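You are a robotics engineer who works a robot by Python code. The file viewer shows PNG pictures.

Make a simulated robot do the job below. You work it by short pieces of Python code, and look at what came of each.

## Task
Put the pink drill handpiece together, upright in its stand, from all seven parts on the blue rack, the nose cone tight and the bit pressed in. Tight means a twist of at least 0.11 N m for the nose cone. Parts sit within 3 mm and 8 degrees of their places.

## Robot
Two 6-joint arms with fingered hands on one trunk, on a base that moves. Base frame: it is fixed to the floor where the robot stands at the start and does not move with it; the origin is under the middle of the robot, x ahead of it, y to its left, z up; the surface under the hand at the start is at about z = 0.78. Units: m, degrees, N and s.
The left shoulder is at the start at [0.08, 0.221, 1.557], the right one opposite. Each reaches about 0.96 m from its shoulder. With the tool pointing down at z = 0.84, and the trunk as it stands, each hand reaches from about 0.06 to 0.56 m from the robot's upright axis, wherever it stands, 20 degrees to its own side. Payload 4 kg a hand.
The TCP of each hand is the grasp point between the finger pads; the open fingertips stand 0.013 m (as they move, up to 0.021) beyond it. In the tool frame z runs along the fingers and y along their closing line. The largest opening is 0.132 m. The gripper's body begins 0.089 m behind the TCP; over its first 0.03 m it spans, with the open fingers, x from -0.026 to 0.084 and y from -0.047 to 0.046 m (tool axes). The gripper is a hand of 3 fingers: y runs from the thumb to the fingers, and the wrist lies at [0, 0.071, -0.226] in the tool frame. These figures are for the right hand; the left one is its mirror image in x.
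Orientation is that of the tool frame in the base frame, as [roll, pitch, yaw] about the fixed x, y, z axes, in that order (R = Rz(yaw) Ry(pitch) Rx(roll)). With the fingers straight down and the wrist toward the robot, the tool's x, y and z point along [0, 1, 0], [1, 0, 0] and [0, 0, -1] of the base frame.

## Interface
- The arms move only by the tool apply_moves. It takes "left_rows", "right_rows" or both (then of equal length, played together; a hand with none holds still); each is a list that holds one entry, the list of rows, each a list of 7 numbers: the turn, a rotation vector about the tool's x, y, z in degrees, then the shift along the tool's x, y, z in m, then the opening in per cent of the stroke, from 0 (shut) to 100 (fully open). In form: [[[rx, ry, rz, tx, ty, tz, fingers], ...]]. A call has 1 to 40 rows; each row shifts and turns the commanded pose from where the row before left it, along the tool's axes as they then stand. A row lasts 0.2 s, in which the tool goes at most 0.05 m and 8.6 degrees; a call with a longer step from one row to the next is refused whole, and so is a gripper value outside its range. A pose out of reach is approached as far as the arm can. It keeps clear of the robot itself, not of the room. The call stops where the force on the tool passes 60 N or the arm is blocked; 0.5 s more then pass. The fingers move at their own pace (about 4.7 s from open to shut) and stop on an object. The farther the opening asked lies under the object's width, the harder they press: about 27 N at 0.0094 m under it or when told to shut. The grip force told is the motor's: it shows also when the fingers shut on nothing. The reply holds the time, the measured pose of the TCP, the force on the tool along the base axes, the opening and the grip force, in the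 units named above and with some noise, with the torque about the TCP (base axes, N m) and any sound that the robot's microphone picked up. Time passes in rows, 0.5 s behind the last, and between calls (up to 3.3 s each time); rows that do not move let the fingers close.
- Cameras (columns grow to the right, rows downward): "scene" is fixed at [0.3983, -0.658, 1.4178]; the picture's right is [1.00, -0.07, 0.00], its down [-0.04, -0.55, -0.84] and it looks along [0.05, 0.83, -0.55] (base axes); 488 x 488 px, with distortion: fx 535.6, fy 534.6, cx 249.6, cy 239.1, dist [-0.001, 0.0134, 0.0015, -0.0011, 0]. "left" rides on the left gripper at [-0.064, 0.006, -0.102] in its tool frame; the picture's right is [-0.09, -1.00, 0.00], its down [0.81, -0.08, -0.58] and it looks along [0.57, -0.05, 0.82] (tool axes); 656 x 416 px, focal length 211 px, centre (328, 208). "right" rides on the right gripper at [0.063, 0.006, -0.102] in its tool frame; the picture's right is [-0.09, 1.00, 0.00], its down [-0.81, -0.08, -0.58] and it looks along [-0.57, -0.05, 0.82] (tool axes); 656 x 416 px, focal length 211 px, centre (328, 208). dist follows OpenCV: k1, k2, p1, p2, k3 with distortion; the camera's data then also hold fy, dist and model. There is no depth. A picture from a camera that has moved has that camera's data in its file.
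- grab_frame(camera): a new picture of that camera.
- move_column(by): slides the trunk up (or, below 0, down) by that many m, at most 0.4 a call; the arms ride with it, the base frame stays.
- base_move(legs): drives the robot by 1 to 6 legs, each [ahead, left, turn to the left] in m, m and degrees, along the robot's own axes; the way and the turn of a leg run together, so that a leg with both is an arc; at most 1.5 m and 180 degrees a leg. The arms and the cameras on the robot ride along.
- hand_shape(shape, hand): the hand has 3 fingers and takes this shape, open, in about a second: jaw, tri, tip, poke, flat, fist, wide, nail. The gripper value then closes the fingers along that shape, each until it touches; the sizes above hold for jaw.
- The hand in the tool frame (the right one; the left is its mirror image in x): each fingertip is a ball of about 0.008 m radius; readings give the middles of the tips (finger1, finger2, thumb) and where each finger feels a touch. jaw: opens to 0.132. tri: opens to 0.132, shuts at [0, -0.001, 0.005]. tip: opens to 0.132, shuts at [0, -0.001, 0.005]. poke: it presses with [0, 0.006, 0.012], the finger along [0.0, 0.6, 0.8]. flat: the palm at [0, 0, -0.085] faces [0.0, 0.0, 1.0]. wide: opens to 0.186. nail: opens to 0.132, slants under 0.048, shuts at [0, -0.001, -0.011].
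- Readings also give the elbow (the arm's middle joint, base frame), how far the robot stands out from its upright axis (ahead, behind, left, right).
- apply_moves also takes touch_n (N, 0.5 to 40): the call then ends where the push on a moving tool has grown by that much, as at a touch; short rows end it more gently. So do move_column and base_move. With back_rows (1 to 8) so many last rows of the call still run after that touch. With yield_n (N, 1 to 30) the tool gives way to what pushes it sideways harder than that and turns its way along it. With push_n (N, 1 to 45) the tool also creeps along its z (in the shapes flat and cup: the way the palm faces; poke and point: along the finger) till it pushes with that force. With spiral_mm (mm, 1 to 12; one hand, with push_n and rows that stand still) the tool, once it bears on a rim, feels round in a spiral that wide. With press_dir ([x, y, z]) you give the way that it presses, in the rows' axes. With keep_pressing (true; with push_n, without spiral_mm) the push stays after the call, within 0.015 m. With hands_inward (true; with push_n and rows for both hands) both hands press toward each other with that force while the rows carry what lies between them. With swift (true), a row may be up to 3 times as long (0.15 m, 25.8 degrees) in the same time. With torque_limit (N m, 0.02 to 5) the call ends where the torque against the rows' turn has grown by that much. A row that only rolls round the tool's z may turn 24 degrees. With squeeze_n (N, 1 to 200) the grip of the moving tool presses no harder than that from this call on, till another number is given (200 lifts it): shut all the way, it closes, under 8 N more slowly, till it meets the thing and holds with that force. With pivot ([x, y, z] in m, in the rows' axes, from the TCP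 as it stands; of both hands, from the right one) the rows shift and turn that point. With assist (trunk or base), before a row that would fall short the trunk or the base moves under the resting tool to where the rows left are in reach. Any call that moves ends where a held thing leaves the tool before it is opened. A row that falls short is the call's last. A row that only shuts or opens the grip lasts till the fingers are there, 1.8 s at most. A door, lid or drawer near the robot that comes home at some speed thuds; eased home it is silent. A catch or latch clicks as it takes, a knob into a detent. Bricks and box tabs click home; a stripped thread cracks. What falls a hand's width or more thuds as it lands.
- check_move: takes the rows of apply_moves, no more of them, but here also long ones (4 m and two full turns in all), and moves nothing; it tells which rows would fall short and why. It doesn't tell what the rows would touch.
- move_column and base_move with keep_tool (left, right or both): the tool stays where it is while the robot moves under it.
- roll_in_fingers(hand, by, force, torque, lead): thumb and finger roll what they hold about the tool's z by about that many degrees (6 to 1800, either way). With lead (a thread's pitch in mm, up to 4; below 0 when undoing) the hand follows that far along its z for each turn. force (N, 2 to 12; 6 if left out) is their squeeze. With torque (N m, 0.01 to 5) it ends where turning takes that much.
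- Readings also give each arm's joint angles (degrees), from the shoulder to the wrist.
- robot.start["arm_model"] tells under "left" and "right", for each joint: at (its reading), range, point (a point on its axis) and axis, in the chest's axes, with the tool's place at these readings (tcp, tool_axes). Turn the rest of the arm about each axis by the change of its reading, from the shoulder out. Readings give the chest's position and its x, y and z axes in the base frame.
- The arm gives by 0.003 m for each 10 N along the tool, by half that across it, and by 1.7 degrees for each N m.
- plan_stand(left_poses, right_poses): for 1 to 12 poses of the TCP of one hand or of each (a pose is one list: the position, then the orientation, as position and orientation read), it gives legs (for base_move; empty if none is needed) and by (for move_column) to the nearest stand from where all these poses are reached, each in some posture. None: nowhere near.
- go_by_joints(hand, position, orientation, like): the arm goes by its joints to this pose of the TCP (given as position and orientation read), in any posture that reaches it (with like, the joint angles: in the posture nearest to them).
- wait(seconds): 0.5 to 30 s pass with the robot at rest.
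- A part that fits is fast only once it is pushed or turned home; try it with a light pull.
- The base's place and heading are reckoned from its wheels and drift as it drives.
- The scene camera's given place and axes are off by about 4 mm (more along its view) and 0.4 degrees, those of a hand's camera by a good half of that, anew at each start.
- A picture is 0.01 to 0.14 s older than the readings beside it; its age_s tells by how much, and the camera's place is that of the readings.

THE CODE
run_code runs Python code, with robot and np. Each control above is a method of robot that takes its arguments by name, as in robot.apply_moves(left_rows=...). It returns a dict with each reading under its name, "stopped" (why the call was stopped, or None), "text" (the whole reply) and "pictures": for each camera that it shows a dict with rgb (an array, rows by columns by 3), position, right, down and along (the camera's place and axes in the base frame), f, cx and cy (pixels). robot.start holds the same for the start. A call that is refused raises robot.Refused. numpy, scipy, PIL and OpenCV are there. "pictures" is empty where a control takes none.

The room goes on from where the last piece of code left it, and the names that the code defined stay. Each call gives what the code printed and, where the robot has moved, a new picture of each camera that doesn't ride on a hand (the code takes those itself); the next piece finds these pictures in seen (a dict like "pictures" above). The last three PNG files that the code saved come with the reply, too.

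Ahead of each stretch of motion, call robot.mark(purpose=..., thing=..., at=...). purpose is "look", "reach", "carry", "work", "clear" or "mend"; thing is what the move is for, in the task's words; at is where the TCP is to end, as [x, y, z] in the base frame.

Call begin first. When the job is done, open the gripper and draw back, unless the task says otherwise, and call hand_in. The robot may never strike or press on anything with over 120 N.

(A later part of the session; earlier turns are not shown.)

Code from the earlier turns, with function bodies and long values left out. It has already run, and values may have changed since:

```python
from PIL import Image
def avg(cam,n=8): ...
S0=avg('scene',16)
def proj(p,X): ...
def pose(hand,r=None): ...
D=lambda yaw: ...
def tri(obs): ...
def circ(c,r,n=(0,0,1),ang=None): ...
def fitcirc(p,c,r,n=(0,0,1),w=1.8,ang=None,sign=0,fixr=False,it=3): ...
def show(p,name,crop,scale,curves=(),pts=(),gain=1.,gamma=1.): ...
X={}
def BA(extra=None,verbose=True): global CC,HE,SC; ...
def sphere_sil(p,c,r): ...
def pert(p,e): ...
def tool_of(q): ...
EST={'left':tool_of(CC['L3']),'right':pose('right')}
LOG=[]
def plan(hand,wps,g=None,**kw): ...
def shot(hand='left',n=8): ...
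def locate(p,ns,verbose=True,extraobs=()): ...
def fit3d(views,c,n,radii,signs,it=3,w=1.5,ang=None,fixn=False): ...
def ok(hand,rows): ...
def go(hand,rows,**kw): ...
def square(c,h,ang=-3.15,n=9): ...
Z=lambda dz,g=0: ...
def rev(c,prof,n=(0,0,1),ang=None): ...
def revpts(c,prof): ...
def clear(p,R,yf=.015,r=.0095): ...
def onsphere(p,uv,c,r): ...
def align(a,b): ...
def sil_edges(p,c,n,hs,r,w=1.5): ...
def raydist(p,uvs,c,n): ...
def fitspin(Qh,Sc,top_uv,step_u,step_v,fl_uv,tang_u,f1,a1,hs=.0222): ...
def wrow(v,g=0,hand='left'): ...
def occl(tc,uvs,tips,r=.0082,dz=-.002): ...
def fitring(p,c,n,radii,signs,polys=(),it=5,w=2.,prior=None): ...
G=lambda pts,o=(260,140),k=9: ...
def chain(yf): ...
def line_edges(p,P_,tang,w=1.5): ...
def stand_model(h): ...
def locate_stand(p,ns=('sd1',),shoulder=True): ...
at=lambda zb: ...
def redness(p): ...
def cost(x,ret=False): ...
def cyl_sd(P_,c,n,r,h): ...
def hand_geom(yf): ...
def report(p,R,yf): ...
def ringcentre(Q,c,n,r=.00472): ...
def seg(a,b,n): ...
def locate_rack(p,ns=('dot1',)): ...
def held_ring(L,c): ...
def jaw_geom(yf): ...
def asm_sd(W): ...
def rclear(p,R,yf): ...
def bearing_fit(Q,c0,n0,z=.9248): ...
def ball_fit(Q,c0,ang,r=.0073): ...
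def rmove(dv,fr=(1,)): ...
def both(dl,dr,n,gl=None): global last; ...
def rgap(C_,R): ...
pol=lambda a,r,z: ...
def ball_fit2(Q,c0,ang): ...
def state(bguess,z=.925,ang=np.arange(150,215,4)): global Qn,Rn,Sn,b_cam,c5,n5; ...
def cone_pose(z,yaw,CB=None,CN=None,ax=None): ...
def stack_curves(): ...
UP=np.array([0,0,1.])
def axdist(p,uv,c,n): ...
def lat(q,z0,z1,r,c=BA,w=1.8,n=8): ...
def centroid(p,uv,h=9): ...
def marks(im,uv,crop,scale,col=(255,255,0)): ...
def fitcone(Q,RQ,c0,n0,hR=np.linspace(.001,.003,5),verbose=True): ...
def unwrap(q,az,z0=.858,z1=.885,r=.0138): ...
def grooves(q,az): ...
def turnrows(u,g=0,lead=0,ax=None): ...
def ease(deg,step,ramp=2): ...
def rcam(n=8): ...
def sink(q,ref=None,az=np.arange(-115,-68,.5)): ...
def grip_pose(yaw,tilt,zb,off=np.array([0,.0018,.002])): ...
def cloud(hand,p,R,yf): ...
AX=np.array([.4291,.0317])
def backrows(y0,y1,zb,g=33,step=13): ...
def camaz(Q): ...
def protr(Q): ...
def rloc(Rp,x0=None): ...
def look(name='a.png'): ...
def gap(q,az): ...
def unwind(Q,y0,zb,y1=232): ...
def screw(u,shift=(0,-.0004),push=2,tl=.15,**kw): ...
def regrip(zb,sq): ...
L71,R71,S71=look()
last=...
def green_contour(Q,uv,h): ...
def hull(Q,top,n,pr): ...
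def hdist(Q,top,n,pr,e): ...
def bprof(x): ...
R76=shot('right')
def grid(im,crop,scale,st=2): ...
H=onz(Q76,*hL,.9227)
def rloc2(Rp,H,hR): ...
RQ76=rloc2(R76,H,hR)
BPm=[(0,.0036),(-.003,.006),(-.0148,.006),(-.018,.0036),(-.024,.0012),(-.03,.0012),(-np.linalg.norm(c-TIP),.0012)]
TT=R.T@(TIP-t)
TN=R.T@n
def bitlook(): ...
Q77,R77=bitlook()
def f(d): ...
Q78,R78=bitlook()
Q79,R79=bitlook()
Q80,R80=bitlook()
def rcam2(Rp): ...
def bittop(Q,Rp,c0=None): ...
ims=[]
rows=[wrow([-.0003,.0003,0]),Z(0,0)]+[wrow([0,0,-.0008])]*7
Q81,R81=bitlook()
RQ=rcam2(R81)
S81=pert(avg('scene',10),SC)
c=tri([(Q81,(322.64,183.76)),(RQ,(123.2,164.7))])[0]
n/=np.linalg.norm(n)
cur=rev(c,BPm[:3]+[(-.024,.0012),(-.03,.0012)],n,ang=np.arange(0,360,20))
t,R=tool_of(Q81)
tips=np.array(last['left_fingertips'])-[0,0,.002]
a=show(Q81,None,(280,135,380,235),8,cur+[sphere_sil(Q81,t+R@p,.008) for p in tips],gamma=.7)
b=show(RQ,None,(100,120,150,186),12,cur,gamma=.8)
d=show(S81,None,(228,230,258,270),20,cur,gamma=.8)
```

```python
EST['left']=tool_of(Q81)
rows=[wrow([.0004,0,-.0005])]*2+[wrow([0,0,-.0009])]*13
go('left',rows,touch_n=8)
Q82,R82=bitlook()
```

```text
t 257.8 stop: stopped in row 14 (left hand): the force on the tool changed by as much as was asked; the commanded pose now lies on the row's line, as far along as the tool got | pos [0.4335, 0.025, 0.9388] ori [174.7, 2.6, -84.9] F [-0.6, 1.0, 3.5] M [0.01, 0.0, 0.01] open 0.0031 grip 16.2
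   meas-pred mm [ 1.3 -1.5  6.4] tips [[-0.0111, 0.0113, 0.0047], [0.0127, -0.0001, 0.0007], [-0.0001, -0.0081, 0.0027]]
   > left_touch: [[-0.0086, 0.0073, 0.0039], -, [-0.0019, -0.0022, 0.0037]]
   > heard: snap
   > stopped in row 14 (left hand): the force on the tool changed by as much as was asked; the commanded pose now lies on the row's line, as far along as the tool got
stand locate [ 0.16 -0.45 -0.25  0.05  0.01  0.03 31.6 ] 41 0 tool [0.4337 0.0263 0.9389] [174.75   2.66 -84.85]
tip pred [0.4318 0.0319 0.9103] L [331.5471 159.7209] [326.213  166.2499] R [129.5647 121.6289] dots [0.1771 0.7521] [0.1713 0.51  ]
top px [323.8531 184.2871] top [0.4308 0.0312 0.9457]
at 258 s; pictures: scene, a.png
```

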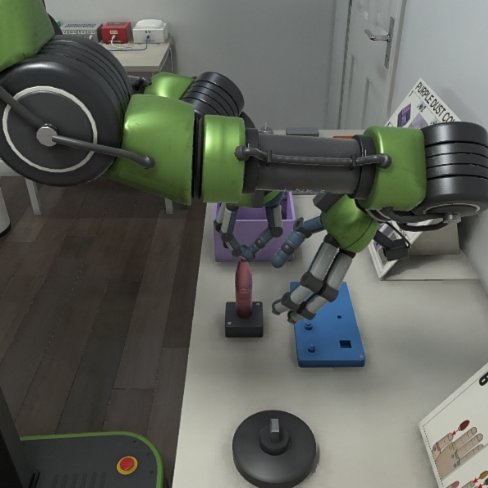

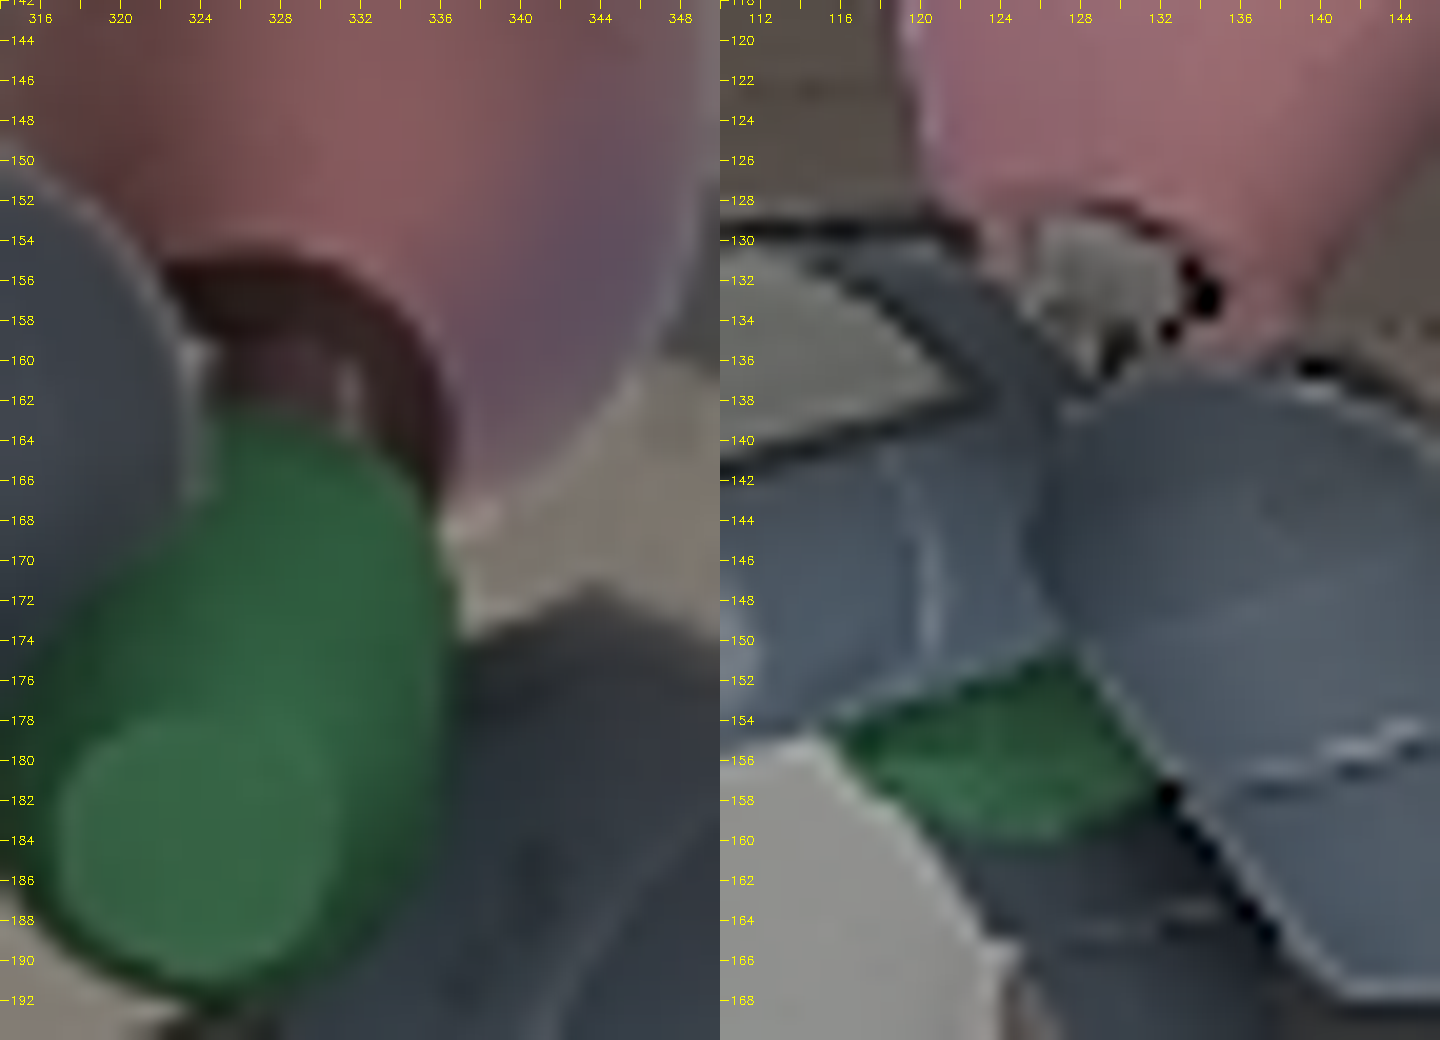

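```python
EST['left']=tool_of(Q82)
robot.mark(purpose='work',thing='bit',at=[float(v) for v in EST['left'][0]])
go('left',[wrow([-.0002,0,.0006])]*3+[wrow([0,0,.0005])]*2+[Z(0,0)]*3,touch_n=6.5)
Q83,R83=bitlook()
```

```text
t 259.6 stop: None | pos [0.4309, 0.0248, 0.9399] ori [174.7, 2.5, -84.8] F [-0.3, -0.3, 0.3] M [0.0, -0.03, 0.02] open 0.0025 grip 6.9
   meas-pred mm [-2.2 -1.5 -1.8] tips [[-0.0111, 0.0113, 0.0047], [0.0122, 0.0031, 0.0026], [-0.0001, -0.0099, 0.0043]]
   > left_mean force: [0.41, -0.23, -0.02]
   > left_touch: [[-0.0092, 0.0063, 0.0049], -, [-0.0031, -0.0041, 0.0043]]
   > right_mean force: [-0.04, 0.12, -0.11]
stand locate [-0.92 -0.15  0.19 -0.   -0.04 -0.02 31.86] 41 0 tool [0.4312 0.026  0.9407] [174.71   2.55 -84.79]
tip pred [0.4294 0.0316 0.912 ] L [331.5471 159.7209] [330.5464 165.6457] R [132.     125.0137] dots [-0.0264  0.1404] [-0.0734  0.0505]
top px [326.0008 184.0243] top [0.4294 0.0314 0.9474]
at 260 s; pictures: scene, a.png
```

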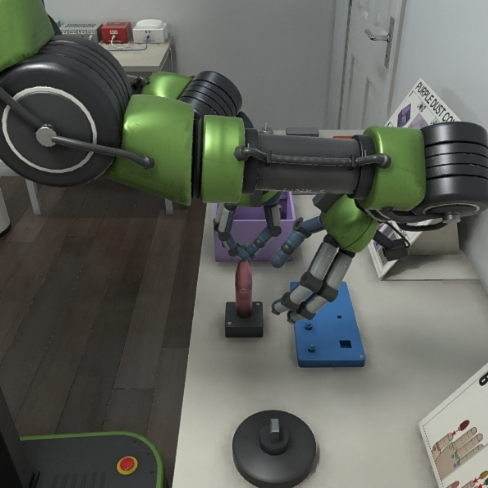

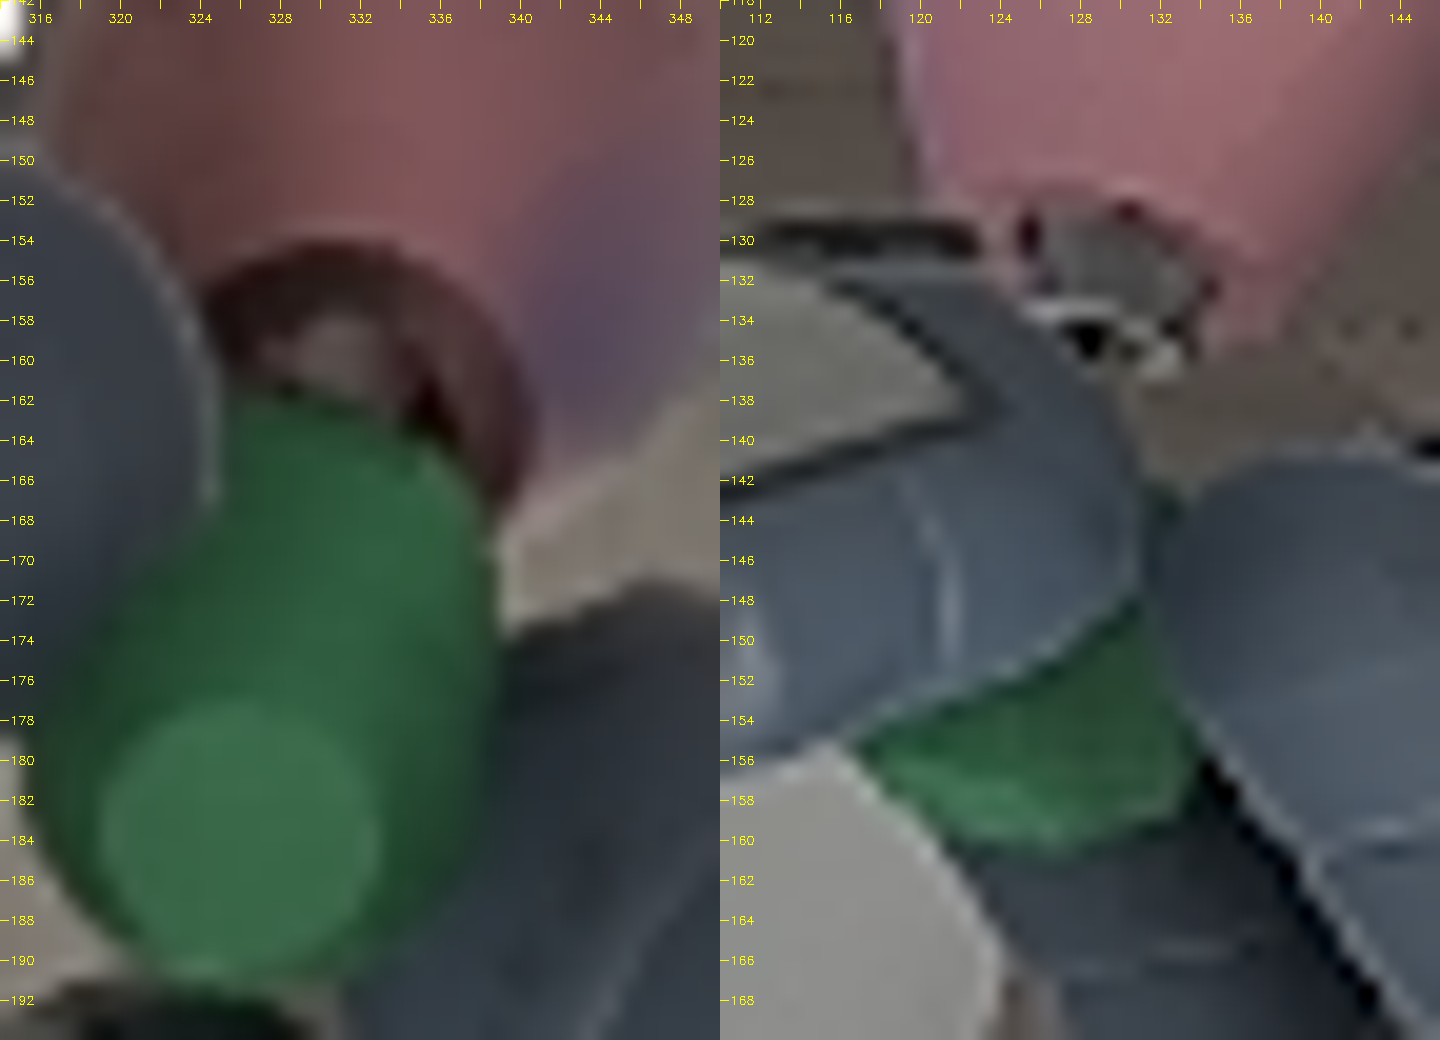

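```python
EST['left']=tool_of(Q83)
go('left',[wrow([0,0,.0005])]*4+[Z(0,0)]*3,touch_n=2.8)
Q84,R84=bitlook()
```

```text
t 261.2 stop: None | pos [0.4307, 0.027, 0.9426] ori [174.7, 2.5, -84.8] F [-0.4, -0.1, -0.7] M [-0.08, 0.02, 0.03] open 0.0025 grip 7.6
   meas-pred mm [-0.5  1.  -0.1] tips [[-0.0111, 0.0113, 0.0047], [0.0122, 0.0031, 0.0026], [-0.0001, -0.0099, 0.0043]]
   > left_mean force: [0.48, -0.3, -1.58]
   > left_touch: [[-0.0095, 0.0055, 0.0057], -, [-0.0025, -0.0041, 0.0042]]
   > right_mean force: [-0.05, 0.27, 0.21]
stand locate [ 0.18  0.    0.15 -0.03  0.03 -0.01 31.67] 41 0 tool [0.4313 0.0266 0.9427] [174.81   2.52 -84.72]
tip pred [0.4295 0.0321 0.914 ] L [331.5471 159.7209] [330.4893 165.1714] R [130.9146 126.819 ] dots [-0.0015  0.3387] [0.0101 0.2794]
top px [326.0872 183.7306] top [0.4295 0.0321 0.9494]
at 261 s; pictures: scene, a.png
```

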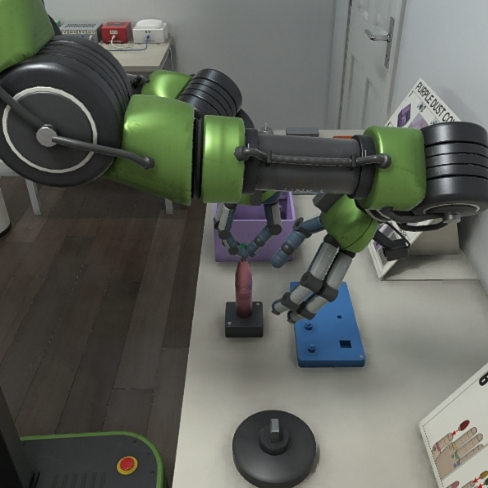

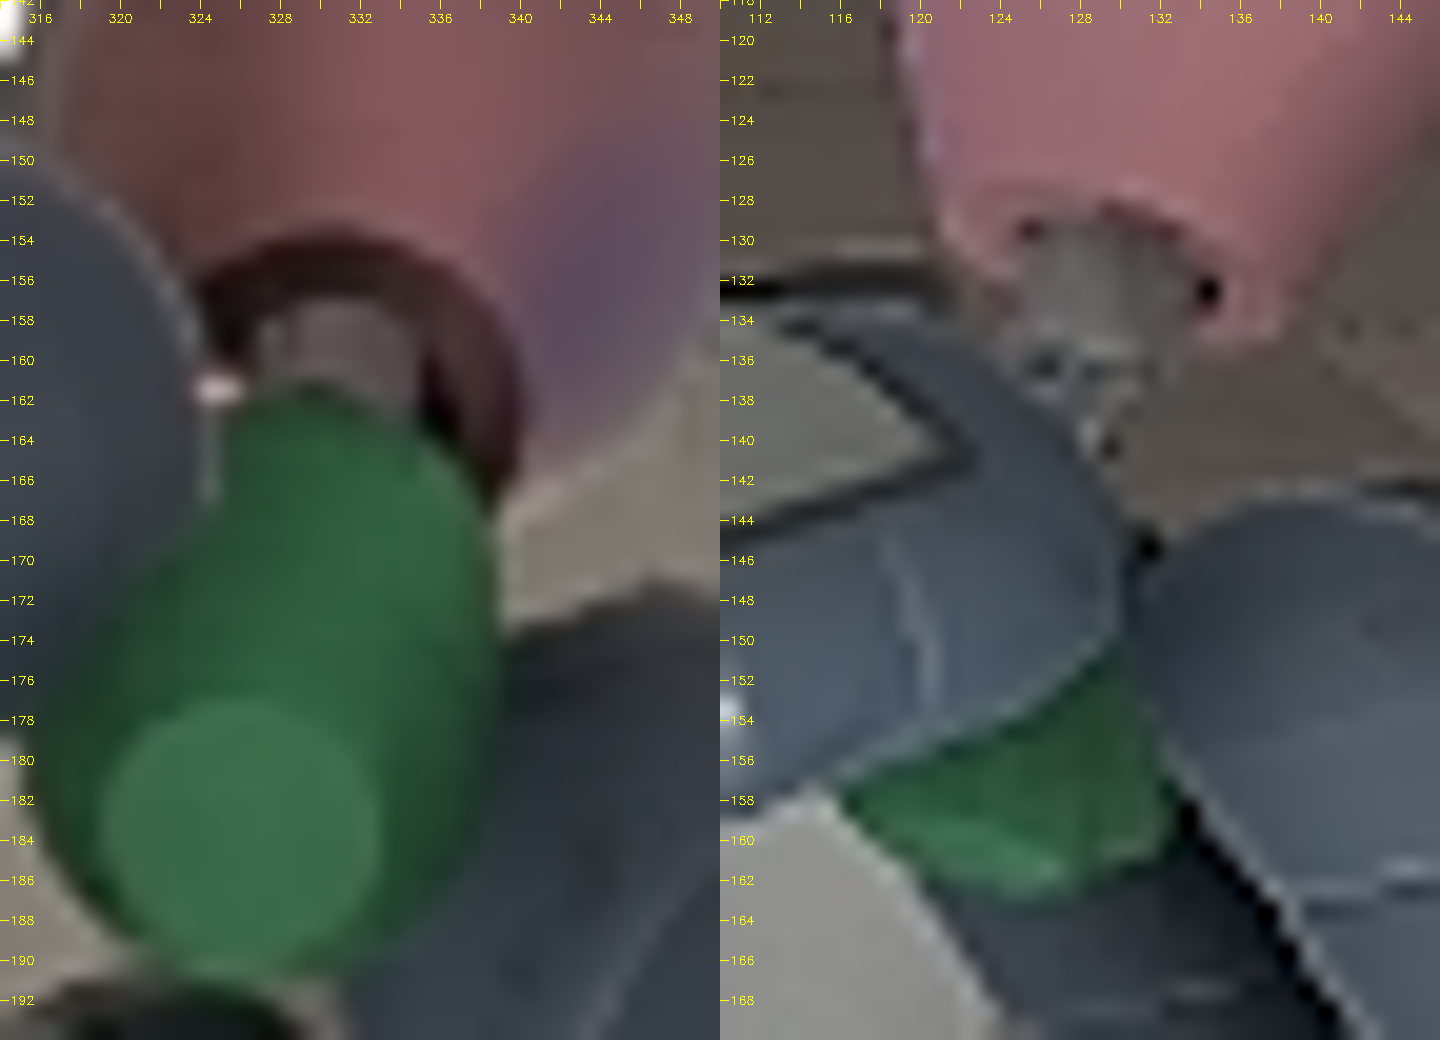

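```python
EST['left']=tool_of(Q84)
go('left',[wrow([0,0,-.0009])]*7,touch_n=6)
Q85,R85=bitlook()
Image.fromarray(np.hstack([show(rcam2(Rp),None,(110,124,140,168),15,[circ(H,.003,ang=np.arange(0,360,20)),circ(H+[0,0,.024],.0036,ang=np.arange(0,360,20))],gamma=.8) for Rp in (R82,R83,R84,R85)])).save('a.png')
```

```text
t 263.4 stop: stopped in row 7 (left hand): the force on the tool changed by as much as was asked; the commanded pose now lies on the row's line, as far along as the tool got | pos [0.4312, 0.0273, 0.9399] ori [174.7, 2.7, -84.7] F [0.7, 0.3, 1.1] M [-0.05, -0.01, -0.02] open 0.0027 grip 16.1
   meas-pred mm [-0.1  0.7  3.5] tips [[-0.0111, 0.0113, 0.0047], [0.012, -0.0009, 0.0027], [-0.0008, -0.0085, 0.003]]
   > left_touch: [[-0.0091, 0.0073, 0.0037], -, [-0.0021, -0.0038, 0.004]]
   > stopped in row 7 (left hand): the force on the tool changed by as much as was asked; the commanded pose now lies on the row's line, as far along as the tool got
stand locate [ 0.63  0.71  0.23 -0.07  0.05  0.   31.85] 42 0 tool [0.4322 0.0264 0.9399] [174.77   2.56 -84.65]
tip pred [0.4304 0.0319 0.9112] L [331.5471 159.7209] [328.6758 166.2794] R [130.7808 123.5603] dots [0.2998 0.7571] [0.2137 0.5126]
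top px [324.759  184.4992] top [0.4298 0.0313 0.9466]
at 263 s; pictures: scene, a.png
```

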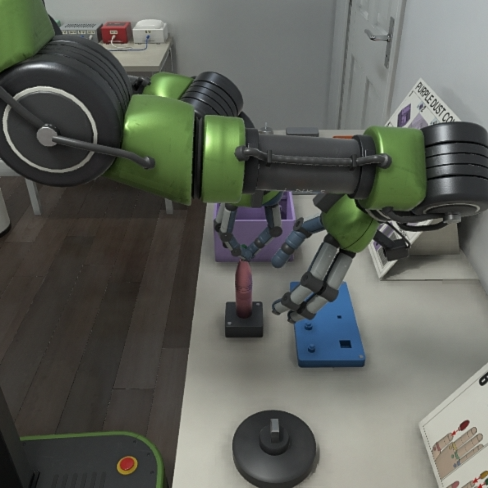

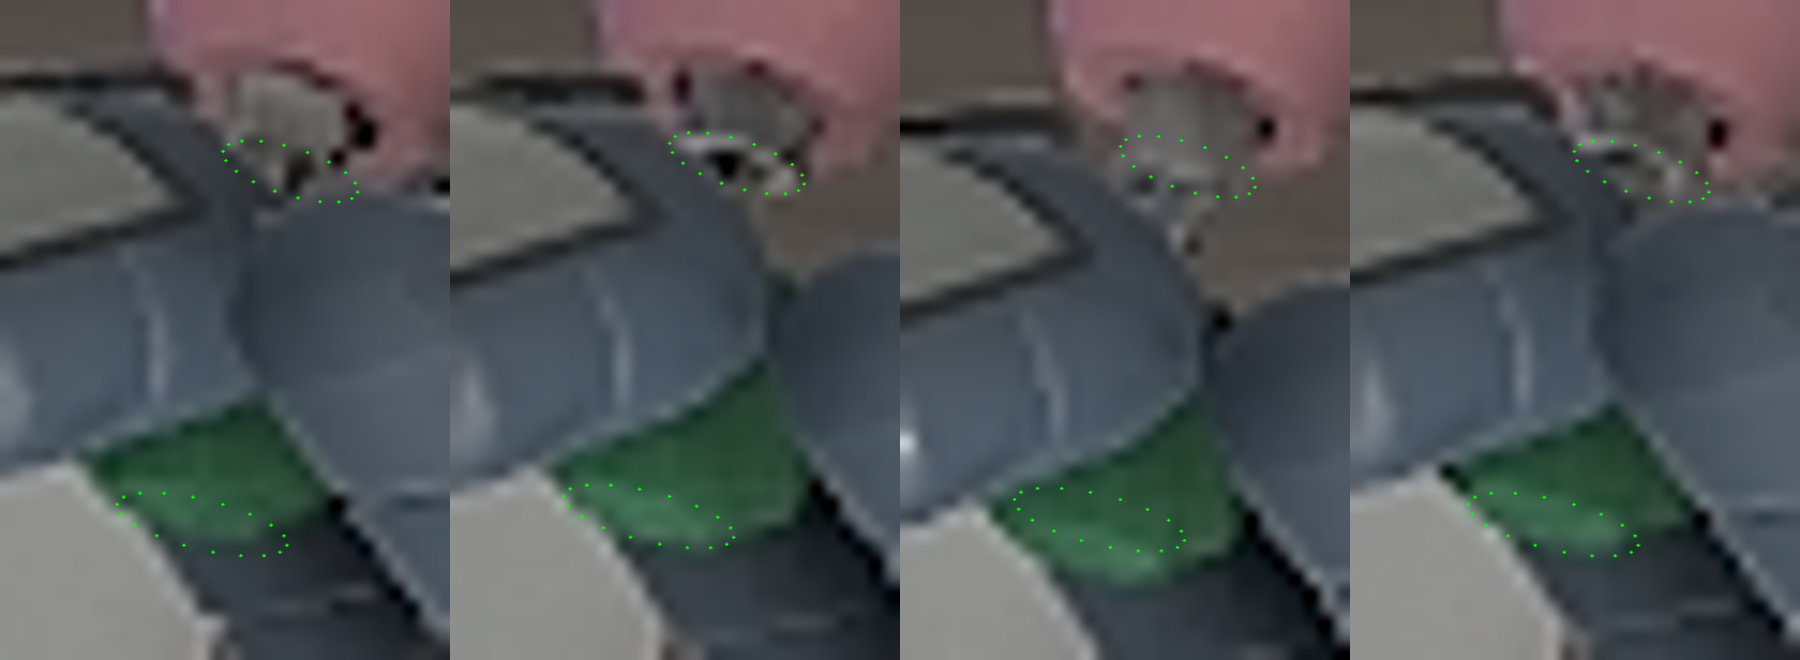

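```python
EST['left']=tool_of(Q85); t,R=EST['left']; pe=np.array([.42,.12,1.06])
robot.mark(purpose='clear',thing='bit',at=[float(v) for v in pe])
rows=[Z(0,22)]+plan('left',[(t+[0,0,.06],R),(pe,D(-85))],g=70,vmax=.022,blend=.025,ramp=3)
go('left',rows)
L86=shot('left'); R86=shot('right'); S86=pert(avg('scene',10),SC)
RQ=rcam2(R86)
show(S86,'a.png',(0,0,488,488),2); show(S0,'c.png',(0,0,488,488),2)
cur=rev(H+[0,0,.024],BPm[:3],UP,ang=np.arange(0,360,20))+[circ(H,.003,ang=np.arange(0,360,20))]
a=show(RQ,None,(85,0,205,175),6,gamma=.7)[::-1,::-1]; b=show(RQ,None,(108,110,148,168),18,cur,gamma=.7)[::-1,::-1]; d=show(S86,None,(214,235,274,340),10,gamma=.8)
Image.fromarray(np.hstack([a[:1044],b,d[:1044]])).save('b.png')
```

```text
t 267.0 stop: None | pos [0.421, 0.1214, 1.0607] ori [179.9, 0.3, -85.0] F [0.0, 0.6, 0.2] M [0.01, 0.02, 0.0] open 0.0943 grip 0.0
   meas-pred mm [1.  1.4 0.7] tips [[-0.0114, 0.0535, 0.0059], [0.0121, 0.0539, 0.0055], [-0.0008, -0.0553, 0.0043]]
at 267 s; pictures: scene, a.png, c.png
```

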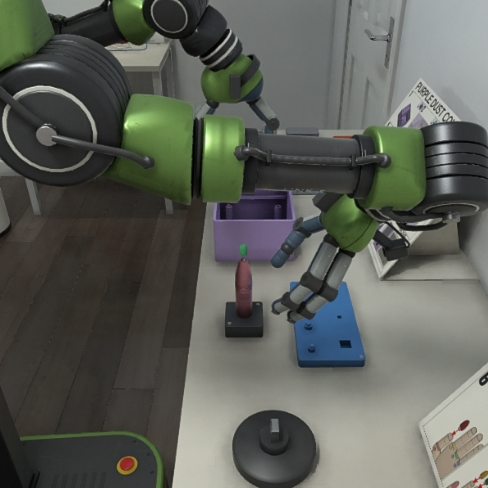

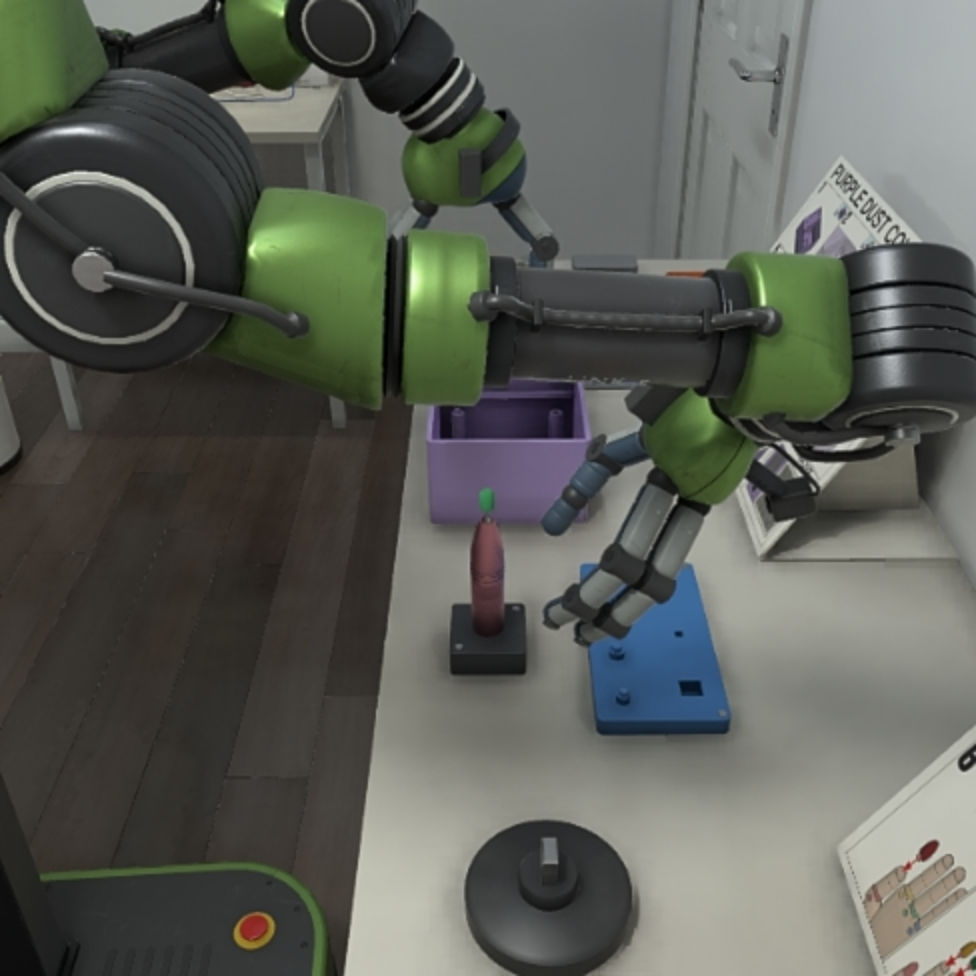

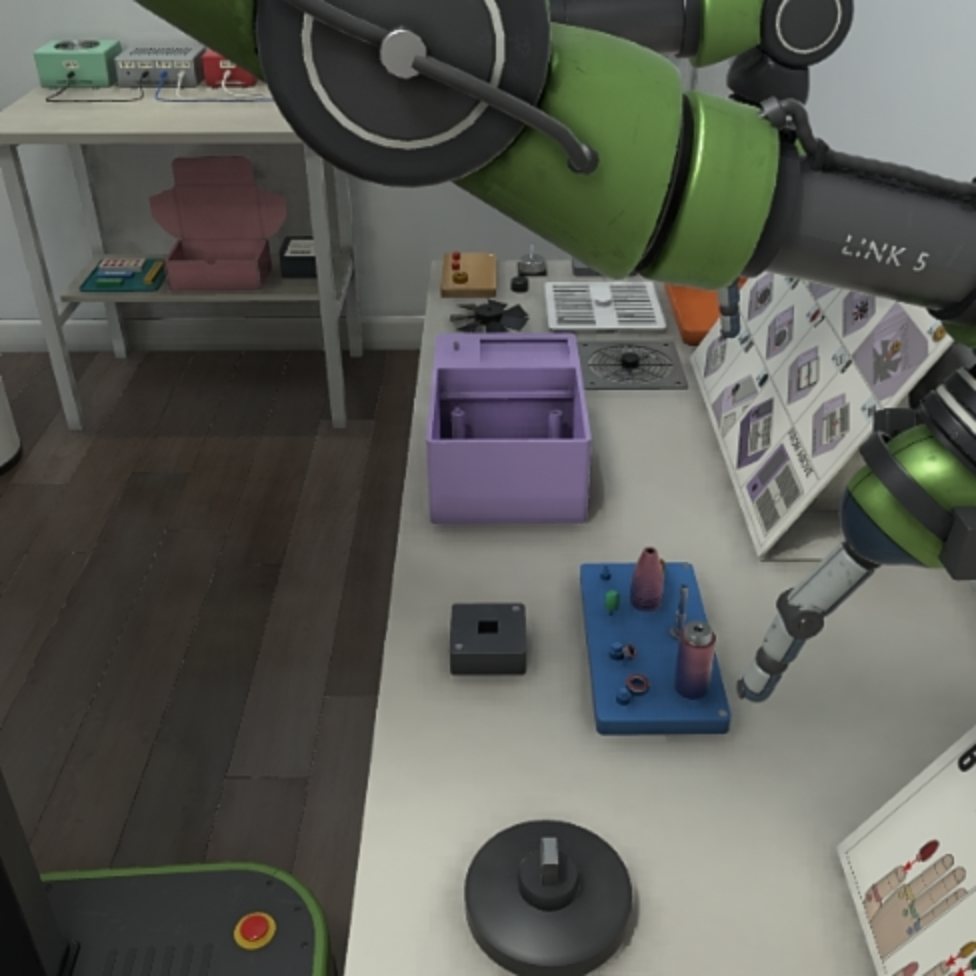

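```python
Image.fromarray(np.hstack([a[:1044],b,d[:1044]])).save('b.png')
show(L86,'a.png',(0,0,656,416),2,gamma=.8)
for hand,yf in (('left',.054),('right',.047)):
    A,ra=cloud(hand,*pose(hand),yf); print(hand,'clearance',(np.hypot(np.maximum(np.linalg.norm(A[:,:2]-AX,axis=1)-.007,0),np.maximum(A[:,2]-.947,0))-ra).min())
print(grooves(rloc(R86),np.arange(-90,-65,.5))[0],grooves(rloc(R71),np.arange(-90,-65,.5))[0])
print([(r['clock'],l) for r in LOG for l in r['text'].split('\n') if 'heard' in l])
```

```text
left clearance 0.13193759492746898
right clearance 0.1371434222478686
[ 5.85  9.8  13.75] [ 5.75  9.75 13.7 ]
[(26.0, 'heard: snap'), (257.8, 'heard: snap')]
at 267 s; pictures: a.png
```

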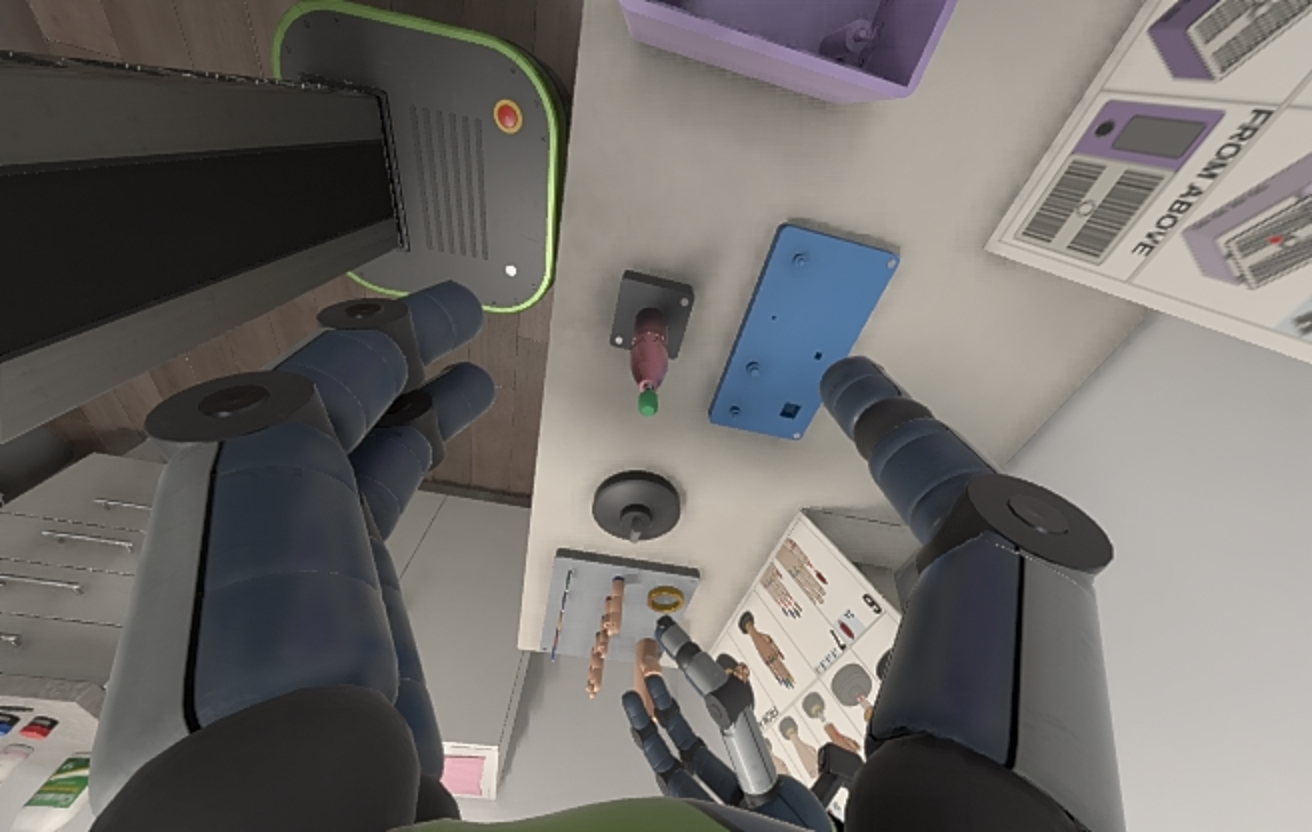

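```python
Image.fromarray(np.ascontiguousarray(np.hstack([a[:1044],b,d[:1044]]))).resize((1530,783)).save('final.png')
Q86=locate_stand(L86,ns=('sd1','sd2'),shoulder=False); print(fitcirc(Q86,H+[0,0,.024],.0036,sign=-1,w=1.5))
```

```text
stand locate [-0.25  0.11  0.36 -0.05 -0.07  0.02 31.76] 49 0 tool [0.4196 0.1203 1.0596] [179.93   0.09 -85.08]
(array([0.4299, 0.0317, 0.9467]), np.float64(0.0033496136245767965), np.float64(0.07097349161694697))
at 267 s; pictures: final.png
```

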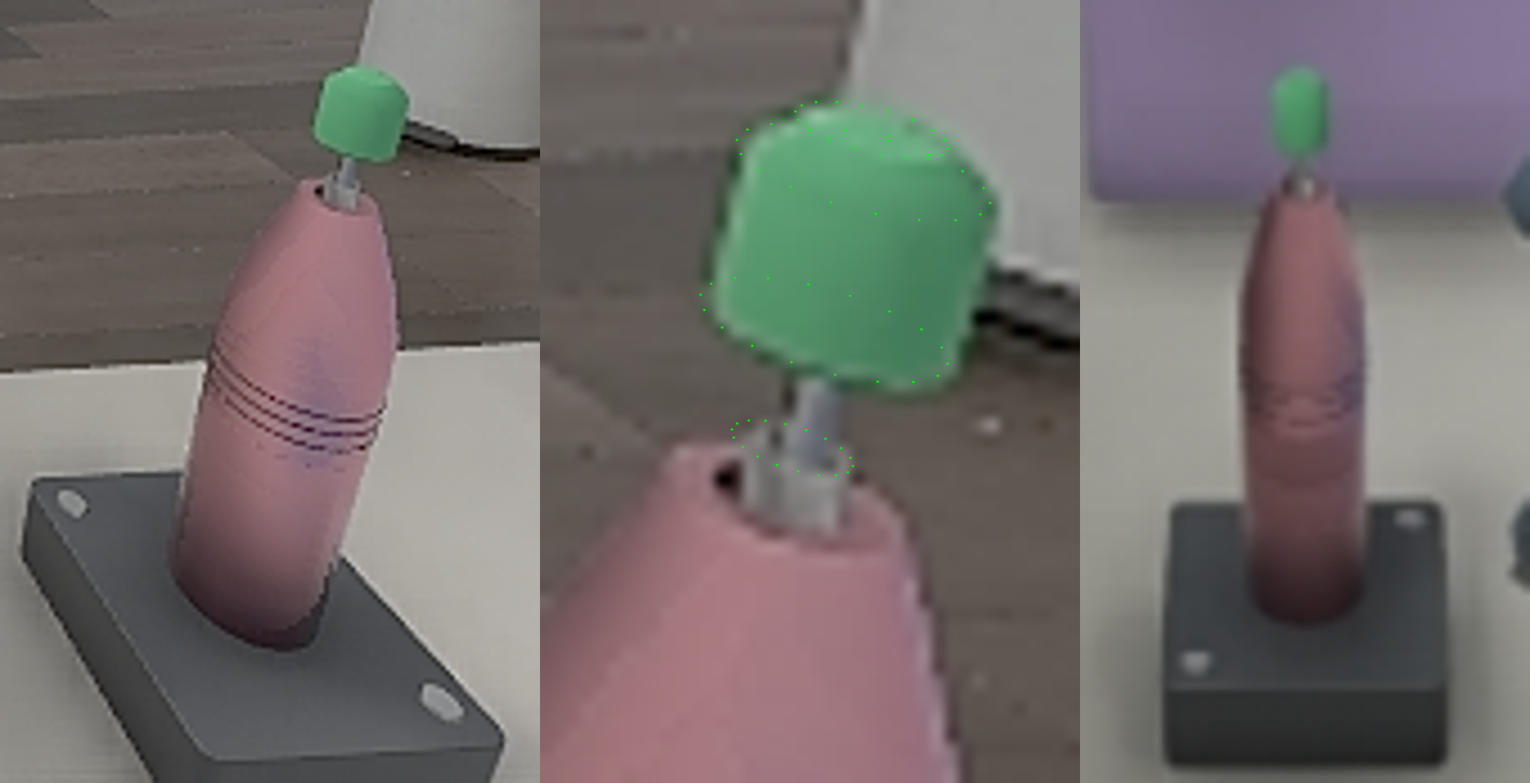

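Request:
hand_in()

```text
Handed in.
```

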